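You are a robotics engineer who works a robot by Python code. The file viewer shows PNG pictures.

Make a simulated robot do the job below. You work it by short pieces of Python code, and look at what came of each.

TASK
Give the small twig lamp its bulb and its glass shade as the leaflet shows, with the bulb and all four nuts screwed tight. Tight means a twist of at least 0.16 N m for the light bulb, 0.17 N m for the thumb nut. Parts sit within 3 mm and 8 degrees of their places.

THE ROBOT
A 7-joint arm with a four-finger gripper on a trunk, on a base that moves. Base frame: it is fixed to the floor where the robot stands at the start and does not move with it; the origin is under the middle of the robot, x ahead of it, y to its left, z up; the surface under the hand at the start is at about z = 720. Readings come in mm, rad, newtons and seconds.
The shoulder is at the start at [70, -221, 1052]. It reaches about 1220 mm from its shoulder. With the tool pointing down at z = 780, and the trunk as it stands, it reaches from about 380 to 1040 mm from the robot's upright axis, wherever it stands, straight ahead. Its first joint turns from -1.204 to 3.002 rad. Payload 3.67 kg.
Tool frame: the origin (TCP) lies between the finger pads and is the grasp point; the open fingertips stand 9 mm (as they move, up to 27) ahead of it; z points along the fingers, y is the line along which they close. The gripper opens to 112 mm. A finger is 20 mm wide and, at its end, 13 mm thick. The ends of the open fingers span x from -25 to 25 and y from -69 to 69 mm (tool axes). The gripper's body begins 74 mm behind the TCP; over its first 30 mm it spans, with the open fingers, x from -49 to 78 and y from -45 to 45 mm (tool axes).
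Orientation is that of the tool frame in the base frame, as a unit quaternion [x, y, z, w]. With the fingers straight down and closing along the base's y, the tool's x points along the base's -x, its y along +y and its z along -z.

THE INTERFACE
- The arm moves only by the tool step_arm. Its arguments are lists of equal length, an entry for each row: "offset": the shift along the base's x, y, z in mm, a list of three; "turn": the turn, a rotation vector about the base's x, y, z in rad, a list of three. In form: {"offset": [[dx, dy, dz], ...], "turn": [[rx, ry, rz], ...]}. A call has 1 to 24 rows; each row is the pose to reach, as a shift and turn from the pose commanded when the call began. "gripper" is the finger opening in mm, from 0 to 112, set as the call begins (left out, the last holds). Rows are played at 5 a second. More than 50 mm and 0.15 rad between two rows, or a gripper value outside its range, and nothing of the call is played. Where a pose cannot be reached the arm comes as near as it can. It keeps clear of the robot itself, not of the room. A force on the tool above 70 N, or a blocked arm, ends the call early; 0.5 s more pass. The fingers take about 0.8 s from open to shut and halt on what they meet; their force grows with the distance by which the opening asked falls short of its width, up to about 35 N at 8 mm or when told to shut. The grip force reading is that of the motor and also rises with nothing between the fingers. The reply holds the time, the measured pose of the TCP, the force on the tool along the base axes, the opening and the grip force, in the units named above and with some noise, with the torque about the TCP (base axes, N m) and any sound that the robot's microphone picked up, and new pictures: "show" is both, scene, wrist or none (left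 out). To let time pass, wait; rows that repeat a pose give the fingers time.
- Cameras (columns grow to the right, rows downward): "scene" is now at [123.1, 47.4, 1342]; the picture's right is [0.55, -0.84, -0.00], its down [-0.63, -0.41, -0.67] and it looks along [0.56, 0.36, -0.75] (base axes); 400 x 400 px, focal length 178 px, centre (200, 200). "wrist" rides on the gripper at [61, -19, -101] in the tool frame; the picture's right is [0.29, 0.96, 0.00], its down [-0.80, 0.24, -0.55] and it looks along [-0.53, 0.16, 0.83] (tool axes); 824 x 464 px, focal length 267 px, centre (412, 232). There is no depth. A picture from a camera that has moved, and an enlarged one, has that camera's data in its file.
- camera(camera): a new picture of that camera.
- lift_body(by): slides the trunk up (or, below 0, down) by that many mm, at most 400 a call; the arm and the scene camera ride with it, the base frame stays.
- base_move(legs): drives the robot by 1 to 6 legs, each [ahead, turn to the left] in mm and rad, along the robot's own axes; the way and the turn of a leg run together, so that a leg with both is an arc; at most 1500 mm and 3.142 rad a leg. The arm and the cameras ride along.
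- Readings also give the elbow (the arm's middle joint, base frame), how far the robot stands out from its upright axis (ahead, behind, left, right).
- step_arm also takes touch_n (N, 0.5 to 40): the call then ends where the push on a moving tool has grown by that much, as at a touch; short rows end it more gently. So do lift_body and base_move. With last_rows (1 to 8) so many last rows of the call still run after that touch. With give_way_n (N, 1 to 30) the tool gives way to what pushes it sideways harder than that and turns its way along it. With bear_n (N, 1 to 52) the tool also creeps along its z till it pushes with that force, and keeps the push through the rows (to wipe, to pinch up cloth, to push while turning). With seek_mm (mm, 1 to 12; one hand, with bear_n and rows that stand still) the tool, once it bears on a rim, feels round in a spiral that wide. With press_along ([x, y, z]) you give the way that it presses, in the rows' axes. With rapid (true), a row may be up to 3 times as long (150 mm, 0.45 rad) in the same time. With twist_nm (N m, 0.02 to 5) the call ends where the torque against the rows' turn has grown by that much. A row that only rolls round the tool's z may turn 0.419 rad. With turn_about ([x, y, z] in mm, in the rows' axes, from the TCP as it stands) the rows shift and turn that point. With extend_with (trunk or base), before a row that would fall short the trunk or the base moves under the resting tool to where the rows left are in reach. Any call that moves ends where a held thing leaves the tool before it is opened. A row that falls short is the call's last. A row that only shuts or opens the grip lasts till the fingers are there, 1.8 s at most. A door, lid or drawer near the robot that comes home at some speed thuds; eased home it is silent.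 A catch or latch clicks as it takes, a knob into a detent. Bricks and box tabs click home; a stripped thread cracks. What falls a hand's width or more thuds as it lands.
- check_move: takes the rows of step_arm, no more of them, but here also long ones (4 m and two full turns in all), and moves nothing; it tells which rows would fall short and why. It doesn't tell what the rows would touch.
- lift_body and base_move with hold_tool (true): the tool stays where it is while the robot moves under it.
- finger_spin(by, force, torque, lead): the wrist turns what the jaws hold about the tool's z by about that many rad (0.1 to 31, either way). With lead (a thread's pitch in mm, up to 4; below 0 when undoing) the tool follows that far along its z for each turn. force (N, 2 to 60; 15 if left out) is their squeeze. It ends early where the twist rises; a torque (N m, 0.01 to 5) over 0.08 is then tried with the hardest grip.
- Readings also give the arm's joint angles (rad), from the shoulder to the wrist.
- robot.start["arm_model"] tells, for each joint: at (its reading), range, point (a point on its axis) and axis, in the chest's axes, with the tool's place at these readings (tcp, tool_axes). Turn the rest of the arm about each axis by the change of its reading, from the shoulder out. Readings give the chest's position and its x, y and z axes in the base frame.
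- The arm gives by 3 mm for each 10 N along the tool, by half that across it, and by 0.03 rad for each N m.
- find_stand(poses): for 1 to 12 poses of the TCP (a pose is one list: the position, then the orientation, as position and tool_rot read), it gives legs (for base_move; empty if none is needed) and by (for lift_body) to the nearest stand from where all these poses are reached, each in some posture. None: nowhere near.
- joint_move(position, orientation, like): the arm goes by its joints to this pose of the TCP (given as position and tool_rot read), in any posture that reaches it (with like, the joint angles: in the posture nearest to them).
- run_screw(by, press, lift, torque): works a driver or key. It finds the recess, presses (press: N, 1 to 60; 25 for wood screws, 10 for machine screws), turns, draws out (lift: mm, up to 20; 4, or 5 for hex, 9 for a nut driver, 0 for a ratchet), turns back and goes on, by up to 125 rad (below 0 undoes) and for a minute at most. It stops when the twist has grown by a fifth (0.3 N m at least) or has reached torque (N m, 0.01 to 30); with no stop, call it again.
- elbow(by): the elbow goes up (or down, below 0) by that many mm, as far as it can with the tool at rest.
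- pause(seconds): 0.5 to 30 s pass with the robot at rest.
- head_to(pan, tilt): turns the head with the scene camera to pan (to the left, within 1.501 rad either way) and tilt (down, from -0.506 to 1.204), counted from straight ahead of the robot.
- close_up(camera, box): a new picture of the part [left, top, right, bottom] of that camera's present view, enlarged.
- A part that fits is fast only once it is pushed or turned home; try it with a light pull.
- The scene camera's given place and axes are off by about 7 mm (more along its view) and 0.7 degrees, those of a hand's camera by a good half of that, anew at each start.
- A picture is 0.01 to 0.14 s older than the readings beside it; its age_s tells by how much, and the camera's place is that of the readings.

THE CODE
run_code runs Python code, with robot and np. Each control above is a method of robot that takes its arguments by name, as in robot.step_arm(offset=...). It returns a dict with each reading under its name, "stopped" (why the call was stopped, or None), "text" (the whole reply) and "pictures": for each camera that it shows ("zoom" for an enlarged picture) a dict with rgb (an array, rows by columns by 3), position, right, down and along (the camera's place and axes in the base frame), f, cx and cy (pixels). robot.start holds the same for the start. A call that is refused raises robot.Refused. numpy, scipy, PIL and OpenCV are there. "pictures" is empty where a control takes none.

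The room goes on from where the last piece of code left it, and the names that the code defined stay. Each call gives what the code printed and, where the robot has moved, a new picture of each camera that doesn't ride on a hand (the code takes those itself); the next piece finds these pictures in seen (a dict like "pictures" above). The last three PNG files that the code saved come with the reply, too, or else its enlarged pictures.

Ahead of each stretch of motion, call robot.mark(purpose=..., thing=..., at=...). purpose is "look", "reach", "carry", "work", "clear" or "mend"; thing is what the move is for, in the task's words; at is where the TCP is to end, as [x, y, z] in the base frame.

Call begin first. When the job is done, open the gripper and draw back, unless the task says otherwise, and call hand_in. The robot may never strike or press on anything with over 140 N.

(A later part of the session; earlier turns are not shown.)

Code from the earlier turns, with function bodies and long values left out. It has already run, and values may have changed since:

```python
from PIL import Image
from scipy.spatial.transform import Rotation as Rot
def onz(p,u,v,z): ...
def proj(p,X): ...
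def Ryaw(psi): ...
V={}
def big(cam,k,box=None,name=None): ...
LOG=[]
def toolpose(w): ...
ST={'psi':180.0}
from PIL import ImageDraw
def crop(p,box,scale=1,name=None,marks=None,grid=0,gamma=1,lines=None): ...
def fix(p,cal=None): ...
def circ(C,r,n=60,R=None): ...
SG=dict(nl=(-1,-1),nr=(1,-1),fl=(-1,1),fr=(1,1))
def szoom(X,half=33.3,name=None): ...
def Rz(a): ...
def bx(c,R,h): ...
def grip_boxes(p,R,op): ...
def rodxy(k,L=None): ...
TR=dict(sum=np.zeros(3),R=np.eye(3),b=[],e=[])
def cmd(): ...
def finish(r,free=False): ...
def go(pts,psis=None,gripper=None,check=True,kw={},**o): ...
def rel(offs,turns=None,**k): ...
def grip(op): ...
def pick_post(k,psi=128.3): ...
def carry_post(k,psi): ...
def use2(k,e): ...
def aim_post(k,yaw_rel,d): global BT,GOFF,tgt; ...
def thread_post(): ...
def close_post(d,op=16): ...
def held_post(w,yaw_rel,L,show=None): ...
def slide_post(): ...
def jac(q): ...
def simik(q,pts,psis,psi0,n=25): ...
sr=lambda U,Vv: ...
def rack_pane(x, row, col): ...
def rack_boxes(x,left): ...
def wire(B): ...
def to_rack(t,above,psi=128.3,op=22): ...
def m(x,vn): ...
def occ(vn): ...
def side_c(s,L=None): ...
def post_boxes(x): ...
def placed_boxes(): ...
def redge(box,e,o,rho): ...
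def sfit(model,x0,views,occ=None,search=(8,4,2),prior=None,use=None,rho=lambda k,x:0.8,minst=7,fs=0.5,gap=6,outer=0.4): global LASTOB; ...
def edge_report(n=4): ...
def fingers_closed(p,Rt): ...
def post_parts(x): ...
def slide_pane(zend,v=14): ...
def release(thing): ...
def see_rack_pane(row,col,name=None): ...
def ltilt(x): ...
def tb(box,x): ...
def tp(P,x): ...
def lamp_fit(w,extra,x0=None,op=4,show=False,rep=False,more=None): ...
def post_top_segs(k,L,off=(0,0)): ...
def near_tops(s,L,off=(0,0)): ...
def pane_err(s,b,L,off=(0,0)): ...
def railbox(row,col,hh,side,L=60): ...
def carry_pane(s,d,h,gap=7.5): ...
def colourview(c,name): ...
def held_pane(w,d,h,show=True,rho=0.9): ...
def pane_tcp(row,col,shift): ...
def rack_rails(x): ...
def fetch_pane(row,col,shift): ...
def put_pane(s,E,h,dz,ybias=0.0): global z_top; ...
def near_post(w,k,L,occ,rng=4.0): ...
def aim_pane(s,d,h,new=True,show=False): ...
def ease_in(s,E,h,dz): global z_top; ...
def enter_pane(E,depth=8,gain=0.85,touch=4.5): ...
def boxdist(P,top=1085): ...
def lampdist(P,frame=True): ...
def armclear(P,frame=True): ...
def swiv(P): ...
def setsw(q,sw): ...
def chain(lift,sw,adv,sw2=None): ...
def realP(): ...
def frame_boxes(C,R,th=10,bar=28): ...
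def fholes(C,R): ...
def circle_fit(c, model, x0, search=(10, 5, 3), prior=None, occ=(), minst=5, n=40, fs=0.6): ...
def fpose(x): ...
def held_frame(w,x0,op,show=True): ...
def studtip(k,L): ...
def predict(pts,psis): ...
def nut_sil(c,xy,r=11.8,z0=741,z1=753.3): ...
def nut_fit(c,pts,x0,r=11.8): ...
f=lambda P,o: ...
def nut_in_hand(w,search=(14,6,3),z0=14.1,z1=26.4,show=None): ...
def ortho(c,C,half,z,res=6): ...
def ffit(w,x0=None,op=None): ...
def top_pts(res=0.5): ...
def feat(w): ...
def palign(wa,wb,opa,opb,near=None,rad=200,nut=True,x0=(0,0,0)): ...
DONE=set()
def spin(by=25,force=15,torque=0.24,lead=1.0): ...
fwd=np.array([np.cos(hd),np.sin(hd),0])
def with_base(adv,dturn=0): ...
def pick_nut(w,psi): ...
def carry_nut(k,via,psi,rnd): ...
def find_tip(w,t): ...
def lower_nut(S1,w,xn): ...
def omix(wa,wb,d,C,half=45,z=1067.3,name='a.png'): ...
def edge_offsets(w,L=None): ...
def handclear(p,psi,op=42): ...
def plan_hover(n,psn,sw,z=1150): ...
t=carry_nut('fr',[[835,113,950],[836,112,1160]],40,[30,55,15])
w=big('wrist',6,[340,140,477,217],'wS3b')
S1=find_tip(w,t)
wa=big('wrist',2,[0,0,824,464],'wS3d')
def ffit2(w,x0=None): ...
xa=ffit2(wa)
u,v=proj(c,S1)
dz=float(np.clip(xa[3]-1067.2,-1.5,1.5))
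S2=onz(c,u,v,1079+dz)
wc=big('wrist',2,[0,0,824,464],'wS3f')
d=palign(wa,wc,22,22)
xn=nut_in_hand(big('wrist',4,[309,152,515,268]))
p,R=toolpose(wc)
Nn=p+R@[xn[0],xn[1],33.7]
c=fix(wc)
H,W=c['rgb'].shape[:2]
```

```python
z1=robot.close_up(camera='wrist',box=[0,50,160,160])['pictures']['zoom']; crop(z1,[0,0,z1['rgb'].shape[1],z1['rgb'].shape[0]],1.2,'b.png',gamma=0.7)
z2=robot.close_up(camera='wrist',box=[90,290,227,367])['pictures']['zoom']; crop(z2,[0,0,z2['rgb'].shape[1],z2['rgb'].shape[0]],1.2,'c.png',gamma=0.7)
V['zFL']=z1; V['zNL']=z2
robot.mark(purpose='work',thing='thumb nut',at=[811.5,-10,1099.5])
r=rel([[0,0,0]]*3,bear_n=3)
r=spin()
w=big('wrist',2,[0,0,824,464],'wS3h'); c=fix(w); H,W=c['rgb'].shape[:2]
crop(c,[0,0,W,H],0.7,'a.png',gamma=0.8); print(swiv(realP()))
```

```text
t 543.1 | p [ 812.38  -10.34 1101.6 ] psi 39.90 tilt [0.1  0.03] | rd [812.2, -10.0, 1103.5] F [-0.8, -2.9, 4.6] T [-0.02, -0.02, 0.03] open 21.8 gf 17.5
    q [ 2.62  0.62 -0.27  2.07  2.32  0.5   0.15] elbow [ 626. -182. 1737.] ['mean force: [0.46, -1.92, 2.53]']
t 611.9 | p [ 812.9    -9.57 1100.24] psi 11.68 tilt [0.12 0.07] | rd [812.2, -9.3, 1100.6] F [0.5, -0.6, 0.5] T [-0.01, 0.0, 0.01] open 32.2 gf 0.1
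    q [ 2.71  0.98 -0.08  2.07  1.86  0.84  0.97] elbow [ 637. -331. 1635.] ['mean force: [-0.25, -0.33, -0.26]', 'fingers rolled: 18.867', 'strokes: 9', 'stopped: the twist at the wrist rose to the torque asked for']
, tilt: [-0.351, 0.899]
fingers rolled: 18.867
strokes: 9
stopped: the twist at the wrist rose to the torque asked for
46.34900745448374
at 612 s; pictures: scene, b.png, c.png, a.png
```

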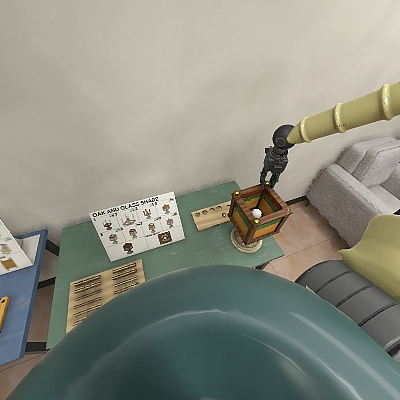

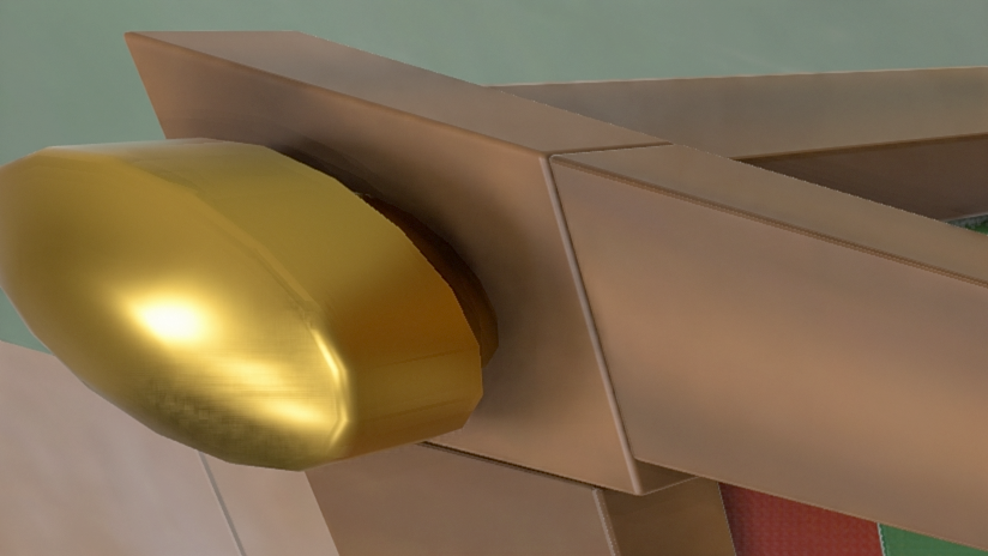

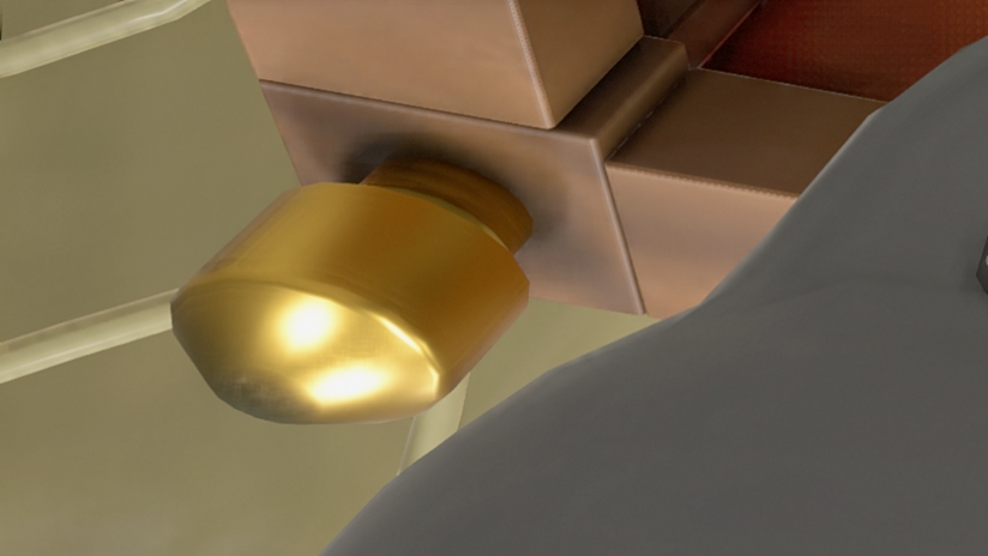

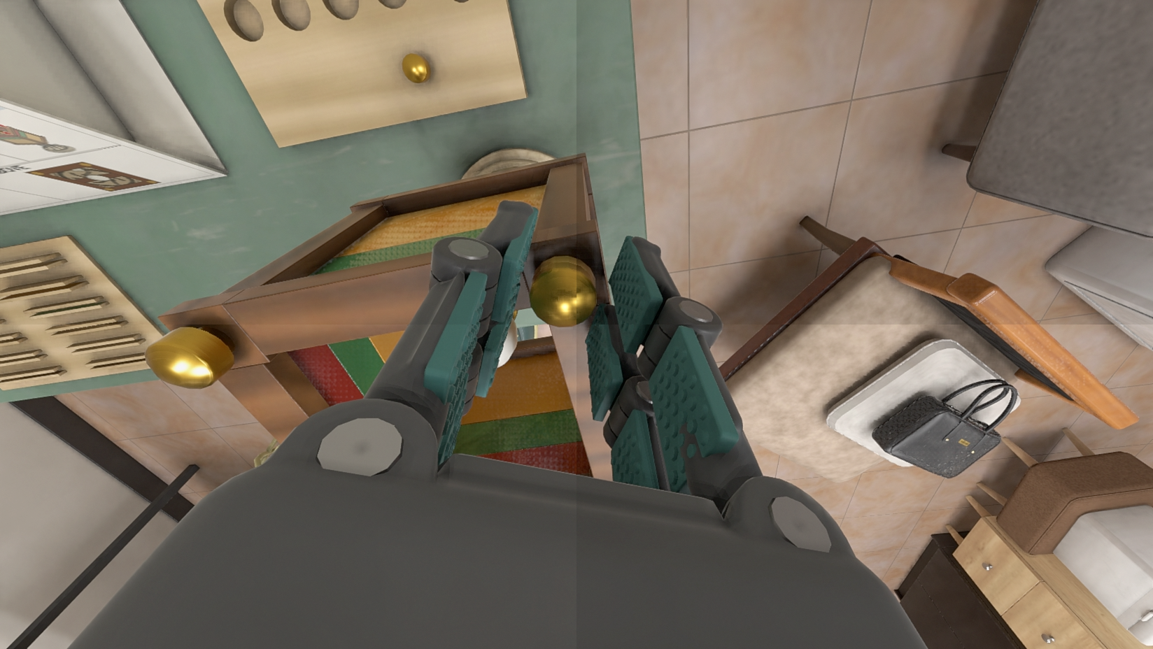

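```python
DONE.add('fr')
n=np.array([801.6,161.8]); tN=rodxy('nr')
for sw in (15,22,30):
    q1=plan_hover(n,40,sw)
    for psi in (40,-20,90):
        o=simik(q1,[np.r_[n,767],np.r_[n,1160],np.r_[tN,1160],np.r_[tN,1098]],[40,40,psi,psi],40,10); Q=np.array([a for a,_ in o])
        print('   psi',psi,o[-1][0],'q1max %.2f q4max %.2f q5max %.2f'%(Q[:,0].max(),Q[:,3].max(),Q[:,4].max()),'sw %.0f'%swiv(o[-1][1]),o[-1][1][3])
print(robot.find_stand(poses=[[float(tN[0]),float(tN[1]),z]+[float(v) for v in Rot.from_matrix(Ryaw(ps)).as_quat()] for z in (1098.,1150.) for ps in (-60,40,130)])['text'][-400:])
```

```text
q [ 2.82  0.97 -0.1   2.08  1.92  0.92  0.93] -> [ 2.52  0.36 -0.05  1.99  2.62  0.55  0.17] zmin 1150 descent clear 28 [1.79 0.3  0.01 1.67 2.59 0.13 0.23] model offset [-0.3  -1.41  0.11]
   psi 40 [ 2.73  0.51 -0.59  2.37  2.34  0.2   0.02] q1max 2.92 q4max 2.38 q5max 2.62 sw 9 [ 577.66 -172.95 1784.3 ]
   psi -20 [ 2.67  0.43 -0.61  2.37  2.84  0.15  0.59] q1max 2.82 q4max 2.38 q5max 2.85 sw 3 [ 580.9 -127.2 1788.7]
   psi 90 [ 2.84  0.65 -0.57  2.37  1.94  0.36 -0.5 ] q1max 3.04 q4max 2.38 q5max 2.62 sw 20 [ 569.81 -255.89 1763.78]
q [ 2.82  0.97 -0.1   2.08  1.92  0.92  0.93] -> [2.52 0.46 0.02 1.99 2.43 0.61 0.33] zmin 1150 descent clear 27 [1.79 0.33 0.04 1.67 2.35 0.16 0.44] model offset [-0.3  -1.41  0.11]
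   psi 40 [ 2.78  0.58 -0.58  2.37  2.09  0.28  0.24] q1max 2.99 q4max 2.38 q5max 2.43 sw 14 [ 574.05 -214.69 1776.07]
   psi -20 [ 2.7   0.46 -0.6   2.37  2.59  0.17  0.83] q1max 2.86 q4max 2.38 q5max 2.60 sw 5 [ 579.59 -147.07 1787.36]
   psi 90 [ 2.95  0.78 -0.56  2.37  1.78  0.52 -0.39] q1max 3.12 q4max 2.38 q5max 2.43 sw 30 [ 560.68 -327.52 1731.22]
q [ 2.82  0.97 -0.1   2.08  1.92  0.92  0.93] -> [2.52 0.57 0.11 1.99 2.25 0.7  0.46] zmin 1150 descent clear 25 [1.78 0.39 0.1  1.67 2.09 0.21 0.65] model offset [-0.3  -1.41  0.11]
   psi 40 [ 2.9   0.72 -0.56  2.37  1.84  0.45  0.44] q1max 3.09 q4max 2.38 q5max 2.25 sw 25 [ 565.05 -295.63 1747.6 ]
   psi -20 [ 2.74  0.52 -0.59  2.37  2.29  0.22  1.11] q1max 2.93 q4max 2.38 q5max 2.34 sw 9 [ 577.13 -179.73 1783.23]
   psi 90 [ 3.08  0.91 -0.58  2.37  1.69  0.68 -0.34] q1max 3.22 q4max 2.38 q5max 2.25 sw 39 [ 550.43 -389.97 1688.39]
legs: []
by: 0.0
at 612 s; pictures: scene
```

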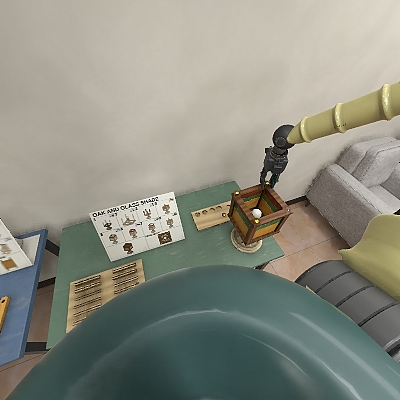

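```python
r0=ST['r']
q1=plan_hover(n,40,22)
for adv in (0,-40,-70,-100):
    ST['r']=with_base(adv)
    o=simik(q1,[np.r_[n,1160]+adv*fwd,np.r_[tN,1160],np.r_[tN,1098]],[40,40,40],40,10); Q=np.array([a for a,_ in o]); q=o[-1][0]
    print(adv,q,'q1max %.2f'%Q[:,0].max(),'sw %.0f'%swiv(o[-1][1]))
    print('    ',[(sw,np.round(setsw(q,sw)[[0,3,4]],2).tolist()) for sw in (15,30,45,60,75)])
ST['r']=r0
```

```text
q [ 2.82  0.97 -0.1   2.08  1.92  0.92  0.93] -> [2.52 0.46 0.02 1.99 2.43 0.61 0.33] zmin 1150 descent clear 27 [1.79 0.33 0.04 1.67 2.35 0.16 0.44] model offset [-0.3  -1.41  0.11]
0 [ 2.78  0.57 -0.58  2.37  2.1   0.27  0.23] q1max 2.98 sw 14
     [(15, [2.8, 2.37, 2.06]), (30, [2.96, 2.37, 1.78]), (45, [3.16, 2.37, 1.65]), (60, [3.47, 2.37, 1.57]), (75, [4.07, 2.37, 1.49])]
-40 [ 2.75  0.6  -0.49  2.3   2.15  0.34  0.23] q1max 2.93 sw 16
     [(15, [2.74, 2.3, 2.19]), (30, [2.88, 2.3, 1.86]), (45, [3.04, 2.3, 1.71]), (60, [3.28, 2.3, 1.6]), (75, [3.84, 2.3, 1.52])]
-70 [ 2.73  0.61 -0.43  2.25  2.18  0.38  0.22] q1max 2.89 sw 18
     [(15, [2.7, 2.25, 2.28]), (30, [2.82, 2.25, 1.93]), (45, [2.95, 2.25, 1.75]), (60, [3.14, 2.25, 1.63]), (75, [3.58, 2.25, 1.53])]
-100 [ 2.69  0.63 -0.37  2.19  2.21  0.43  0.21] q1max 2.85 sw 20
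     [(15, [2.66, 2.19, 2.36]), (30, [2.76, 2.19, 1.98]), (45, [2.87, 2.19, 1.79]), (60, [2.99, 2.19, 1.66]), (75, [3.25, 2.19, 1.55])]
at 612 s; pictures: none, as the robot has not moved
```

```python
q1=plan_hover(n,40,18)
p=ST['p'].copy()
robot.mark(purpose='clear',thing='thumb nut',at=[float(p[0]),float(p[1]),1150])
r=go([[p[0],p[1],1150]],ST['psi'],gripper=42)
robot.mark(purpose='reach',thing='thumb nut',at=[float(n[0]),float(n[1]),767.5])
r=robot.joint_move(position=[float(n[0]),float(n[1]),1150.],orientation=[float(v) for v in Rot.from_matrix(Ryaw(40)).as_quat()],like=[float(v) for v in q1])
LOG.append(r); TR['b']=[]; TR['e']=[]; ST['psi']=40; finish(r); print(r['stopped'],r['chest position'],swiv(realP()))
cl=predict([[n[0],n[1],767]],[40]); assert cl>20 and not r['stopped']
r=go([[n[0],n[1],815]],40)
print('clear',armclear(realP()),swiv(realP())); predict([[n[0],n[1],767]],[40])
w=big('wrist',4,[309,110,515,226],'wN7'); c=fix(w); H,W=c['rgb'].shape[:2]
crop(c,[0,0,W,H],1.2,'a.png',grid=50,lines=[proj(c,circ(np.r_[n,753.3],12)),proj(c,circ(np.r_[n,741],12))])
```

```text
q [ 2.82  0.97 -0.1   2.08  1.92  0.92  0.93] -> [ 2.52  0.4  -0.02  1.99  2.54  0.57  0.24] zmin 1150 descent clear 28 [1.79 0.31 0.02 1.67 2.48 0.14 0.32] model offset [-0.3  -1.41  0.11]
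t 613.0 | p [ 812.38   -9.29 1149.87] psi 11.68 tilt [-0.01  0.06] | rd [812.6, -9.6, 1150.4] F [0.5, -0.3, 0.6] T [-0.02, 0.01, -0.01] open 42.3 gf 0.1
    q [ 2.82  0.97 -0.1   2.08  1.92  0.92  0.93] elbow [ 613. -347. 1655.] 
t 615.6 | p [ 800.89  164.29 1149.34] psi 40.02 tilt [-0.13 -0.19] | rd [802.3, 163.1, 1150.5] F [-0.5, 0.4, 0.3] T [0.0, -0.01, 0.01] open 42.3 gf 0.2
    q [2.52 0.43 0.01 1.99 2.48 0.6  0.29] elbow [ 620.  -70. 1754.] 
None [56.1, 42.3, 1388.7] 20.28415460682817
predicted q [1.79 0.33 0.03 1.67 2.4  0.15 0.39] sw 7 clear 27 q6min 0.15 q1max 2.44
t 618.3 | p [800.86 161.06 815.33] psi 39.92 tilt [0.02 0.26] | rd [801.6, 159.0, 815.7] F [-0.2, 0.3, -0.6] T [0.01, -0.01, -0.01] open 42.3 gf 0.0
    q [1.88 0.34 0.02 1.74 2.39 0.17 0.4 ] elbow [ 728.   72. 1503.] 
clear 34.6570959687392 7.843917009659418
predicted q [1.79 0.33 0.03 1.67 2.39 0.15 0.4 ] sw 7 clear 27 q6min 0.15 q1max 1.87
at 618 s; pictures: scene, a.png
```

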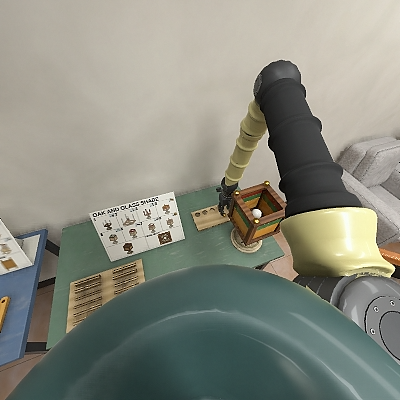

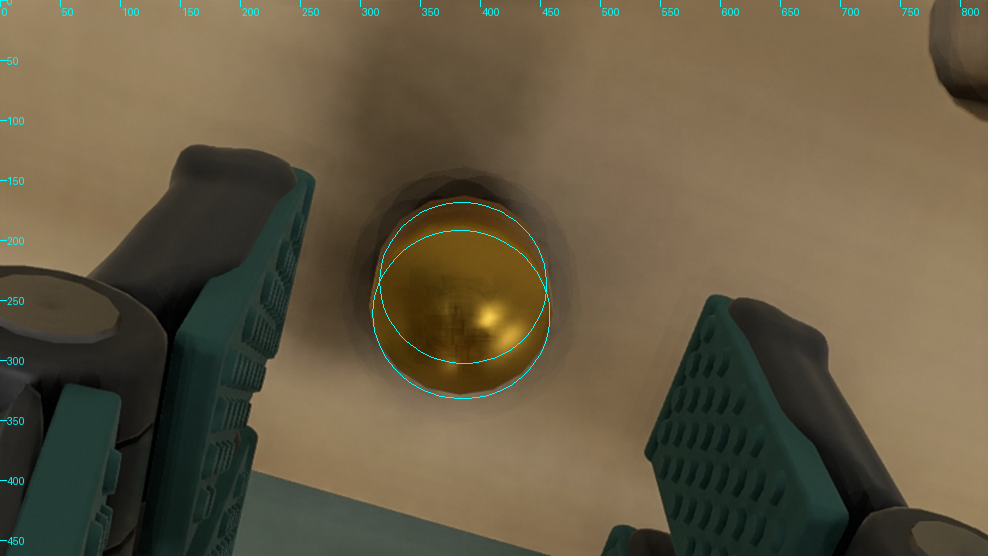

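```python
xn=pick_nut(V['wN7'],40)
```

```text
nut in tool [1.6  0.01] 19 21
target [802.7  162.64] [801.23 161.43 815.17]
t 619.5 | p [803.34 160.18 767.25] psi 39.87 tilt [-0.08  0.2 ] | rd [804.8, 159.0, 767.8] F [0.4, -0.7, -0.8] T [0.01, -0.01, -0.02] open 42.3 gf 0.0
    q [1.79 0.34 0.04 1.66 2.37 0.15 0.41] elbow [ 735.   80. 1460.] 
nut in tool [ 0.91 -1.67] 19 21
clear 27.637591099131782
t 620.7 | p [802.94 161.64 767.24] psi 39.95 tilt [-0.06  0.21] | rd [803.6, 160.3, 767.4] F [0.7, -0.3, -0.3] T [0.04, 0.01, -0.01] open 22.2 gf 17.2
    q [1.79 0.34 0.04 1.66 2.37 0.16 0.41] elbow [ 735.   82. 1456.] ['mean force: [-0.17, 0.01, 0.14]']
nut in tool [-0.54  0.11] 18 20
at 621 s; pictures: scene, a.png
```

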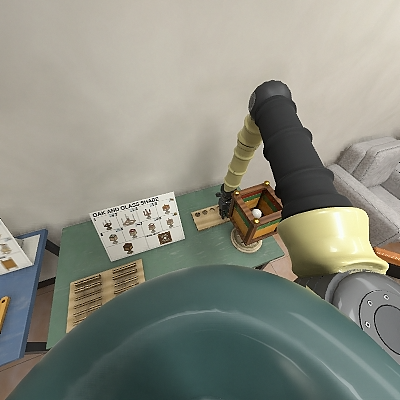

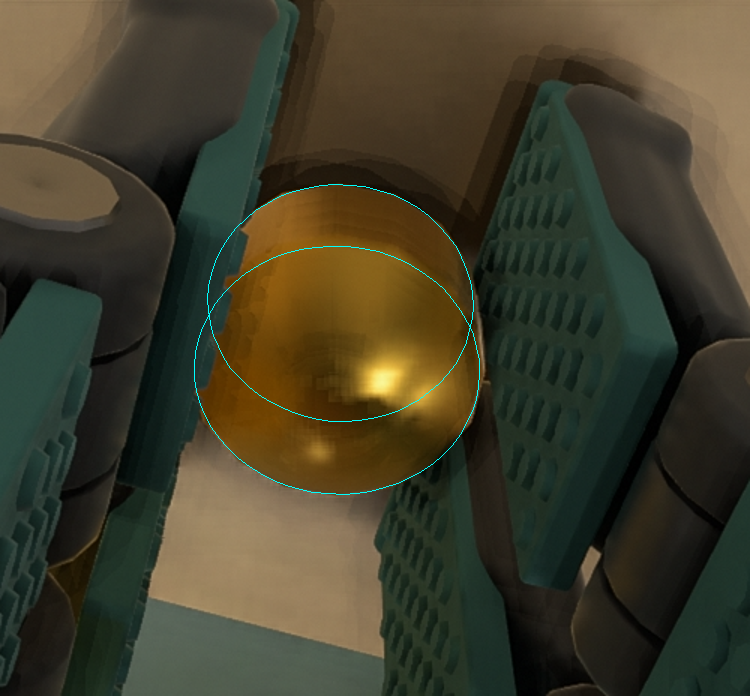

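```python
t=np.array(rodxy('nr')); p=ST['p'].copy()
robot.mark(purpose='carry',thing='thumb nut',at=[float(t[0]),float(t[1]),1102])
r=go([[p[0],p[1],1155]],40); assert not r['stopped'] and ST['p'][2]>1148
r=robot.base_move(legs=[[-90,0]]); LOG.append(r); TR['b']=[]; TR['e']=[]; finish(r); print(r['robot x, y, heading'],r['stopped'])
assert not r['stopped']
tg=t-(Ryaw(40)@[xn[0],xn[1],0])[:2]
pts=[[tg[0],tg[1],1155],[tg[0],tg[1],1141]]; predict(pts,[40,40])
r=go(pts,[40,40],rnd=12)
w=big('wrist',6,[340,140,477,217],'wS4b'); S1=find_tip(w,t)
wa=big('wrist',2,[0,0,824,464],'wS4d'); xn=nut_in_hand(big('wrist',4,[309,152,515,268]))
c=fix(wa); H,W=c['rgb'].shape[:2]; crop(c,[0,0,W,H],0.7,'b.png')
p,R=toolpose(w); print('stud - nut',S1-(p+R@[xn[0],xn[1],33.7]),cmd()[0],p)
```

```text
t 623.2 | p [ 804.27  160.27 1155.61] psi 39.92 tilt [-0.03  0.21] | rd [805.0, 159.8, 1155.9] F [-0.2, 0.3, -0.6] T [-0.04, 0.01, -0.02] open 22.2 gf 16.6
    q [2.53 0.45 0.   1.98 2.47 0.61 0.29] elbow [ 617.  -77. 1755.] 
t 624.3 | p [ 736.11  106.62 1153.2 ] psi 40.09 tilt [-0.1  -0.27] | rd [735.5, 106.1, 1153.3] F [0.3, 0.2, -0.9] T [-0.06, 0.04, -0.01] open 22.2 gf 16.5
    q [2.53 0.44 0.   1.98 2.47 0.61 0.29] elbow [ 547. -128. 1755.] 
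[-17.5, -14.1, 0.67] None
predicted q [ 2.81  0.6  -0.42  2.22  2.28  0.49  0.14] sw 21 clear 228 q6min 0.49 q1max 2.85
t 626.9 | p [ 684.9  -111.61 1143.67] psi 40.08 tilt [ 0.13 -0.06] | rd [684.4, -112.1, 1142.9] F [-0.1, 0.1, -1.1] T [-0.03, -0.03, 0.01] open 22.2 gf 16.5
    q [ 2.81  0.6  -0.42  2.22  2.28  0.49  0.14] elbow [ 498. -275. 1778.] 
tip [ 688.59 -112.59 1079.  ] score 36.0
nut in tool [-0.64  0.12] 18 21
stud - nut [  4.02  -0.44 -30.97] [ 686.37 -111.96 1142.33] [ 684.9  -111.61 1143.67]
at 627 s; pictures: scene, a.png, b.png
```

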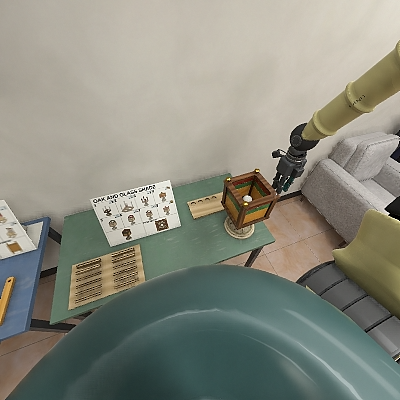

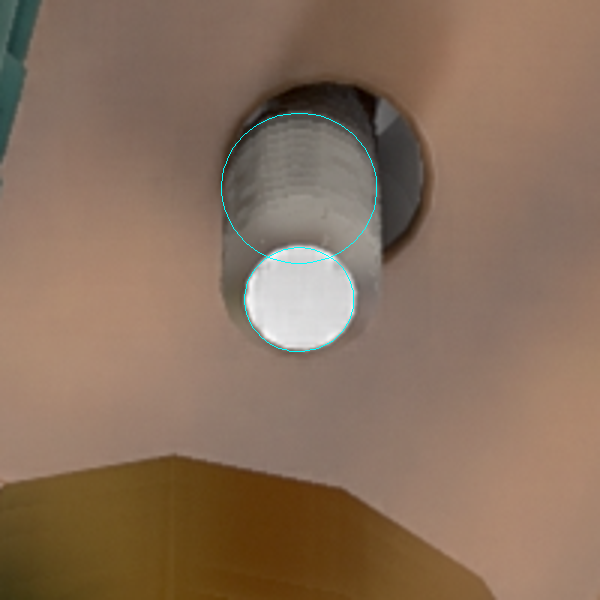

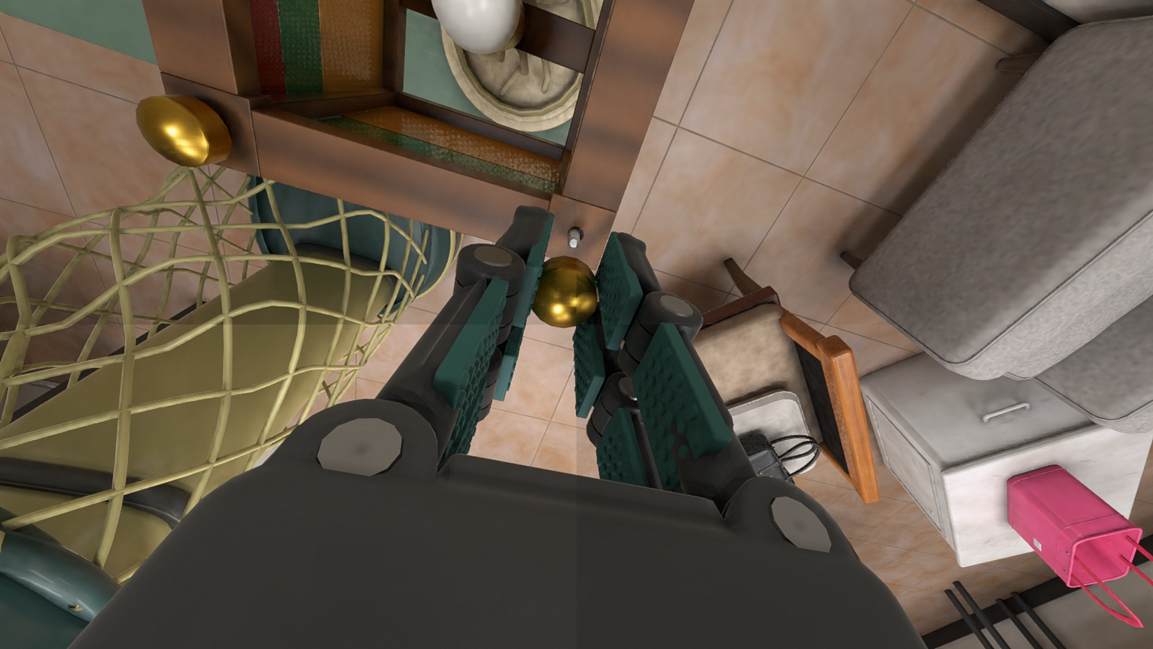

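```python
xa=ffit2(wa,np.array([699.0,0.2,39.9,1067.3]))
c=fix(w); u,v=proj(c,S1); dz=float(np.clip(xa[3]-1067.2,-2,2)); S2=onz(c,u,v,1079+dz); print(S1,S2)
p,R=toolpose(w); d=S2-(p+R@[xn[0],xn[1],33.7]); h=-d[2]-2.0
r=rel([[d[0]*f,d[1]*f,-h*g] for f,g in ((0.4,0.2),(0.85,0.55),(1,0.88),(1,1))])
wb=big('wrist',2,[0,0,824,464],'wS4e'); dd=palign(wa,wb,22,22); xb=ffit2(wb,xa)
p,R=toolpose(wb); Nn=p+R@[xn[0],xn[1],33.7]; print('stud tip - nut bottom',S2+dd-Nn, 'by frame fit',S2+(xb-xa)[[0,1,3]]-Nn)
c=fix(wb); H,W=c['rgb'].shape[:2]; crop(c,[0,0,W,H],0.7,'b.png')
```

```text
frame [ 700.24    0.83   40.08 1068.22] [('barN', 22, -0.0), ('barR', 27, 0.3), ('barR', 21, 0.4), ('barL', 7, -0.0)]
[ 688.59 -112.59 1079.  ] [ 688.81 -112.26 1080.02]
t 628.8 | p [ 687.85 -113.53 1115.99] psi 40.03 tilt [ 0.13 -0.09] | rd [687.5, -113.0, 1115.4] F [-1.2, -0.7, -0.2] T [-0.03, 0.0, -0.02] open 22.2 gf 16.2
    q [ 2.74  0.61 -0.41  2.21  2.25  0.44  0.17] elbow [ 519. -264. 1760.] 
align [-0.01 -0.51 -0.16] n 15152 corr 0.64
frame [ 700.67    0.66   40.07 1067.92] [('barN', 25, -0.0), ('barR', 22, 0.3), ('barR', 20, 0.5), ('barL', 6, -0.0)]
stud tip - nut bottom [ 1.29  1.32 -2.43] by frame fit [ 1.73  1.66 -2.58]
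at 629 s; pictures: scene, b.png
```

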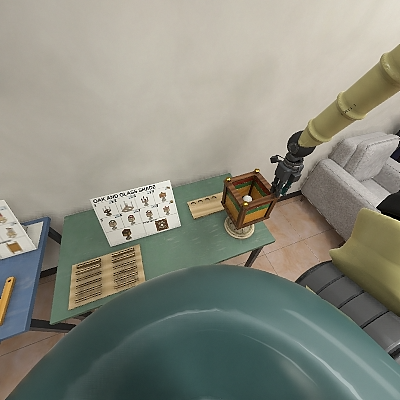

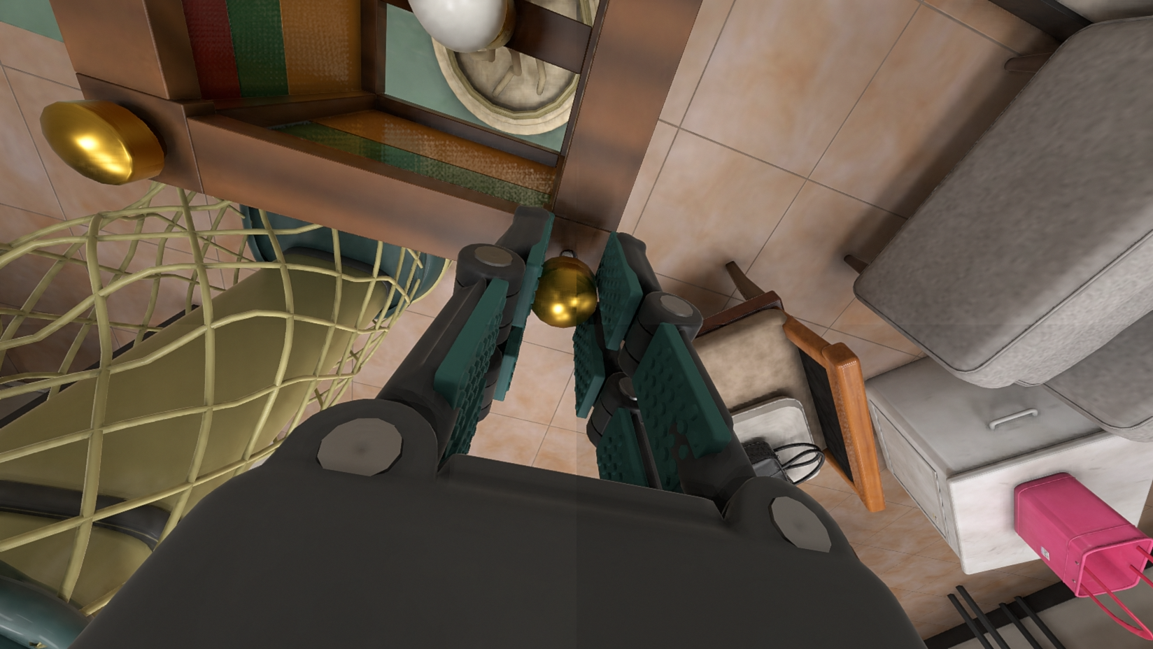

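```python
w2=big('wrist',6,[340,140,477,217],'wS4c'); c2=fix(w2); c=fix(V['wS4b'])
zf=1068.1
A,_=ortho(c,S2[:2],9,zf,30); B,_=ortho(c2,S2[:2],9,zf,30)
im=Image.fromarray((255*(np.concatenate([A,B],1)/255)**0.7).astype(np.uint8)); dr=ImageDraw.Draw(im)
for o in (0,540):
    for k in range(0,540,30): dr.line([(o+k,0),(o+k,540)],fill=(0,90,90)); dr.line([(o,k),(o+540,k)],fill=(0,90,90))
im.save('a.png')
```

```text
at 629 s; pictures: a.png
```

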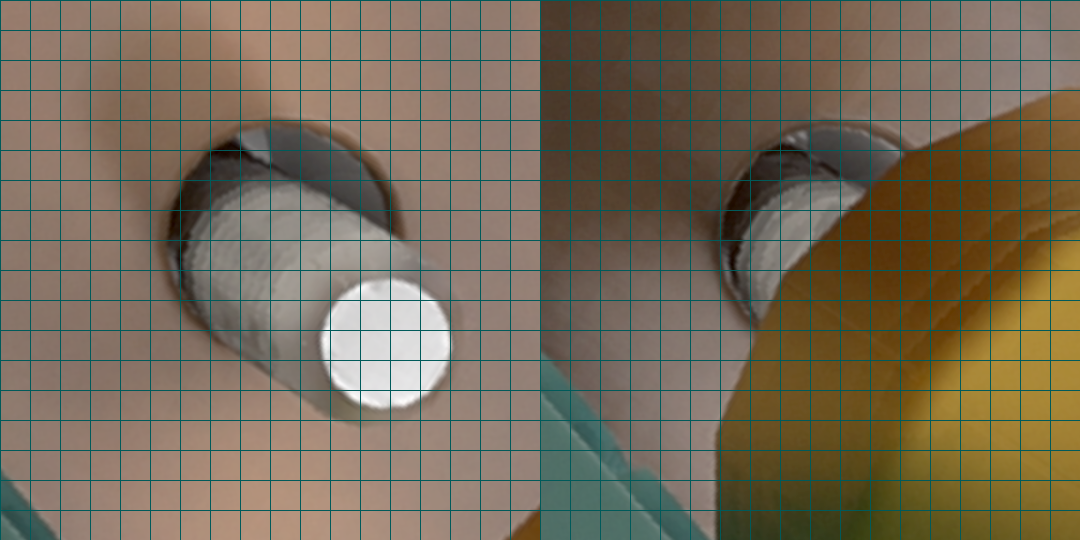

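```python
d=[1.3,1.35]
r=rel([[d[0],d[1],-z] for z in (0.7,2,4,6,8,10,11.5,13,14.5,16)],touch_n=3)
wc=big('wrist',2,[0,0,824,464],'wS4f'); dd=palign(wa,wc,22,22); xn=nut_in_hand(big('wrist',4,[309,152,515,268]))
p,R=toolpose(wc); Nn=p+R@[xn[0],xn[1],33.7]; print('stud tip - nut bottom',S2+dd-Nn)
c=fix(wc); H,W=c['rgb'].shape[:2]; crop(c,[0,0,W,H],0.7,'b.png')
```

```text
t 631.2 | p [ 689.06 -110.55 1101.86] psi 39.98 tilt [ 0.04 -0.  ] | rd [688.6, -112.6, 1103.2] F [-0.7, -2.8, -1.0] T [0.01, 0.03, -0.05] open 21.7 gf 16.4
    q [ 2.71  0.61 -0.4   2.2   2.25  0.41  0.17] elbow [ 529. -254. 1756.] ["stopped in row 9: the force on the tool changed by as much as was asked; the commanded pose now lies on the row's line, as far along as the tool got"]
align [-0.04  1.55 -1.11] n 14643 corr 0.57
nut in tool [-0.67  0.17] 19 21
stud tip - nut bottom [ 0.09  0.4  10.75]
at 631 s; pictures: scene, b.png
```

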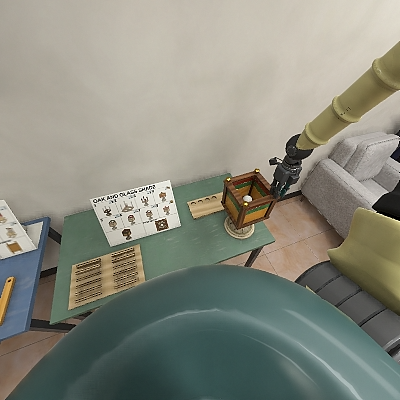

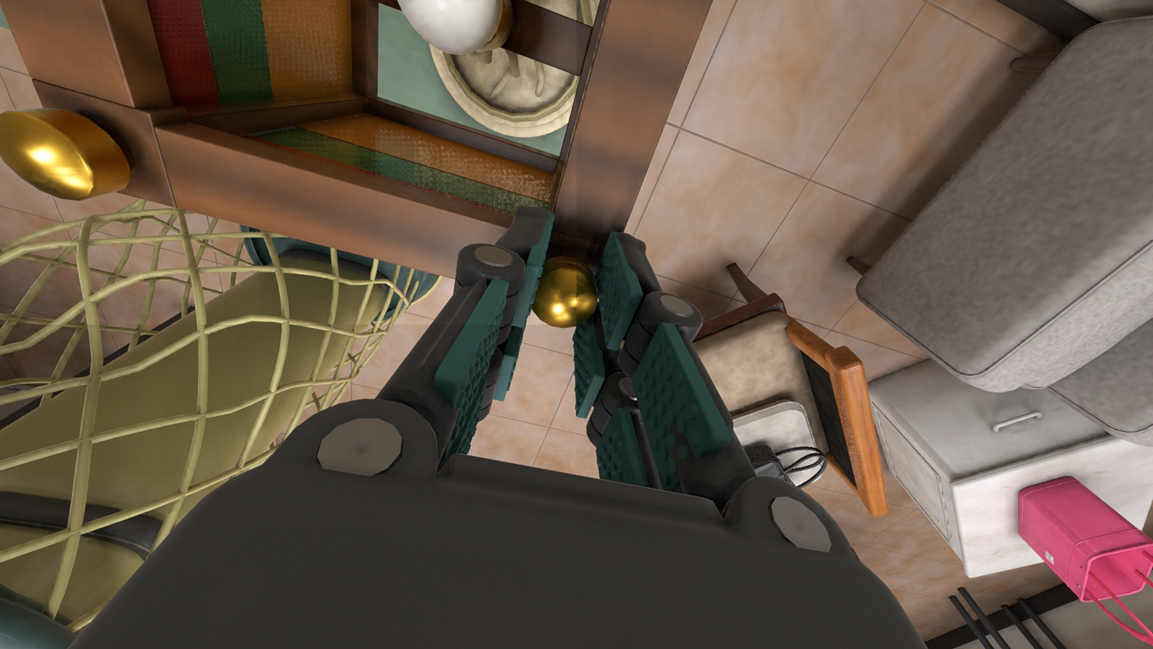

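```python
robot.mark(purpose='work',thing='thumb nut',at=[689,-111.5,1099.5])
r=rel([[0,0,0]]*3,bear_n=3)
r=spin()
w=big('wrist',2,[0,0,824,464],'wS4h'); c=fix(w); H,W=c['rgb'].shape[:2]
crop(c,[0,0,W,H],0.7,'a.png',gamma=0.8); print(swiv(realP()))
```

```text
t 631.9 | p [ 689.2  -110.51 1101.92] psi 39.98 tilt [ 0.01 -0.03] | rd [688.7, -112.6, 1103.2] F [-2.8, -3.3, 4.2] T [0.0, 0.07, -0.03] open 21.7 gf 16.3
    q [ 2.71  0.61 -0.4   2.2   2.25  0.42  0.17] elbow [ 530. -258. 1756.] ['mean force: [-2.96, -2.88, 2.14]']
t 699.8 | p [ 688.57 -109.54 1096.62] psi 58.10 tilt [-0.03 -0.21] | rd [687.4, -112.1, 1096.5] F [0.6, 0.1, 1.0] T [-0.01, -0.01, 0.02] open 32.9 gf 0.0
    q [ 2.9   1.   -0.3   2.2   1.77  0.82  0.19] elbow [ 530. -429. 1645.] ['mean force: [-0.52, -0.14, -0.41]', 'fingers rolled: 19.181', 'strokes: 9', 'stopped: the twist at the wrist rose to the torque asked for']
, tilt: [-0.351, 0.899]
fingers rolled: 19.181
strokes: 9
stopped: the twist at the wrist rose to the torque asked for
46.013281150308295
at 700 s; pictures: scene, a.png
```

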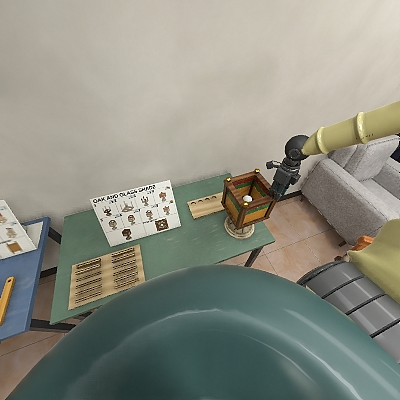

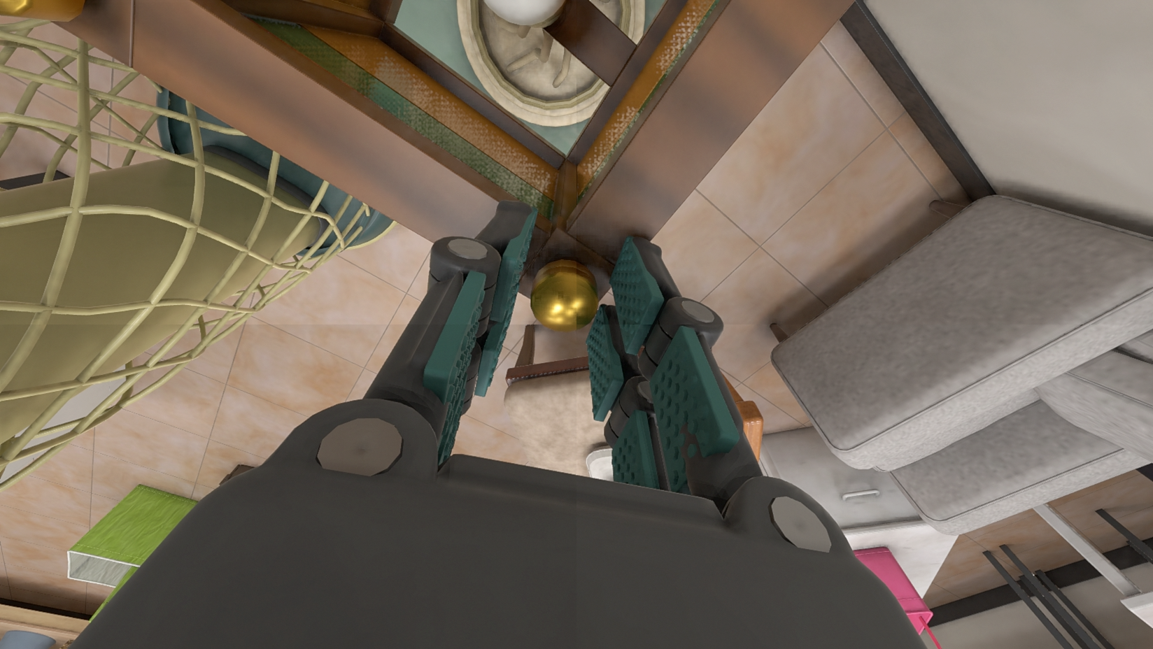

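```python
DONE.add('nr'); p=ST['p'].copy()
pts=[[p[0],p[1],1150],[800,-170,1200]]
predict(pts,[58,58])
robot.mark(purpose='clear',thing='thumb nut',at=[800.,-170.,1200.])
r=go(pts,[58,58],gripper=80,rnd=18)
w=big('wrist',2,[0,0,824,464],'wEnd'); c=fix(w); H,W=c['rgb'].shape[:2]
crop(c,[0,0,W,H],0.8,'a.png',gamma=0.8)
s=szoom(np.r_[698,0,960],45,'sEnd'); crop(s,[0,0,400,400],2.2,'b.png',gamma=0.85)
sb=big('scene',3,[40,140,306,340],'sAll'); crop(sb,[0,0,sb['rgb'].shape[1],sb['rgb'].shape[0]],1.3,'c.png')
```

```text
predicted q [ 3.09  1.02 -0.34  1.94  2.01  1.04 -0.17] sw 52 clear 191 q6min 0.82 q1max 3.09
t 702.2 | p [ 799.87 -170.43 1200.99] psi 58.14 tilt [-0.06 -0.08] | rd [800.9, -170.3, 1201.1] F [-0.3, 0.1, -0.6] T [0.0, 0.04, -0.01] open 79.8 gf 0.0
    q [ 2.94  0.78 -0.42  1.94  2.29  0.82 -0.36] elbow [ 492. -370. 1736.] 
tile mismatch 0.39999999999997726
at 702 s; pictures: scene, a.png, b.png, c.png
```

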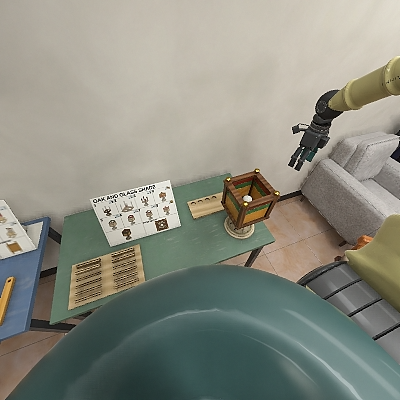

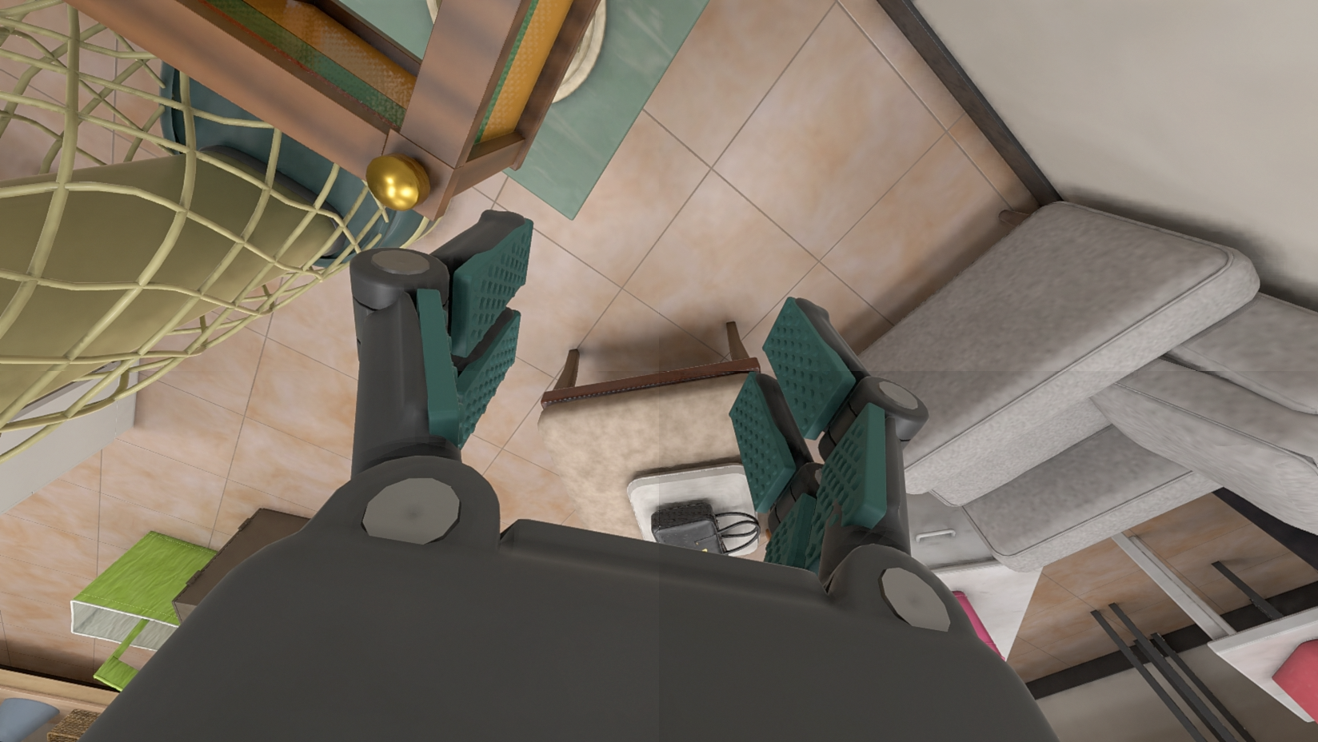

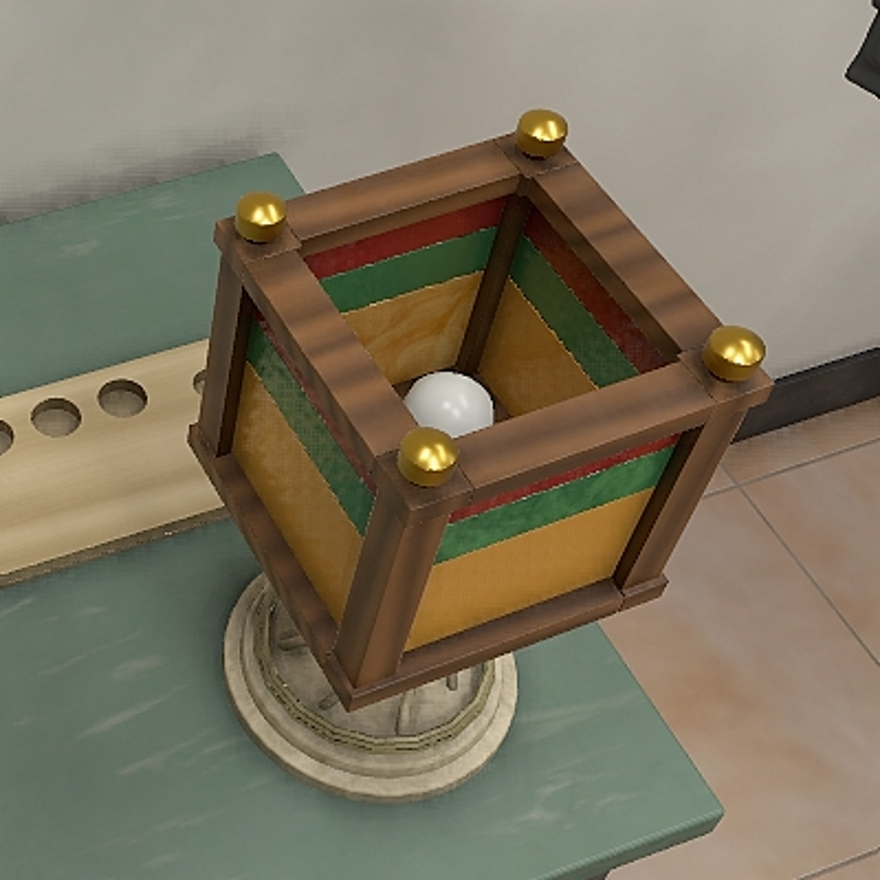

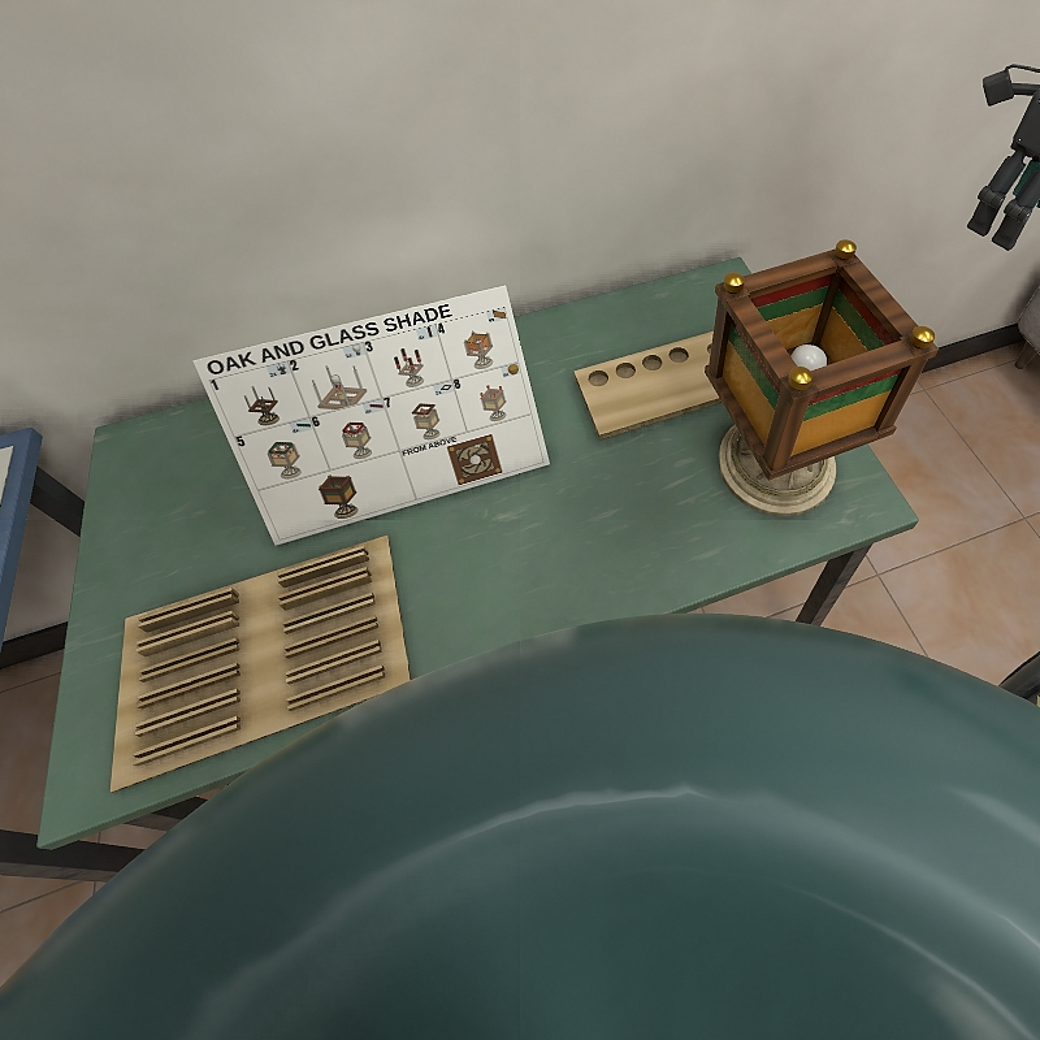

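```python
M=Image.new('RGB',(1000,1000))
for i,k in enumerate(('fl','fr','nl','nr')):
    X=np.r_[rodxy(k),1078]; s=szoom(X,6)
    cen=np.array([698.15,-0.15,1067.3]); a,b=SG[k]; Rl=Rz(39.8)
    ln=[proj(s,circ(np.r_[X[:2],z],12)) for z in (1073,1085.3)]+[proj(s,np.array([cen+Rl@[a*96,b*66,0],cen+Rl@[a*96,b*96,0],cen+Rl@[a*66,b*96,0]]))]
    M.paste(crop(s,[0,0,400,400],1.25,None,lines=ln,gamma=0.8),(500*(i%2),500*(i//2)))
M.save('a.png')
keys=set()
for r_ in LOG: keys|=set(r_.keys())
print(keys)
for i,r_ in enumerate(LOG):
    for l in r_['text'].split('\n'):
        if any(w_ in l.lower() for w_ in ('sound','heard','crack','thud','click','bump')): print(i,l)
```

```text
{'stopped in row 10', 'fingers rolled', 'joint angles', 'stopped in row 2', 'opening', 'clock', 'stopped', 'stopped in row 5', 'stands out', 'elbow', 'stopped in row 13', 'pictures', 'stopped in row 9', 'ft_torque', "joints allow a turn about the tool's z of", 'stopped in row 8', 'ft_force', 'head pan, tilt', 'stopped in row 4', 'chest axes', 'trunk travel left (down, up)', 'grasp_force', 'position', 'chest position', 'text', 'tool_rot', 'robot x, y, heading', 'mean force', 'strokes'}
at 702 s; pictures: a.png
```

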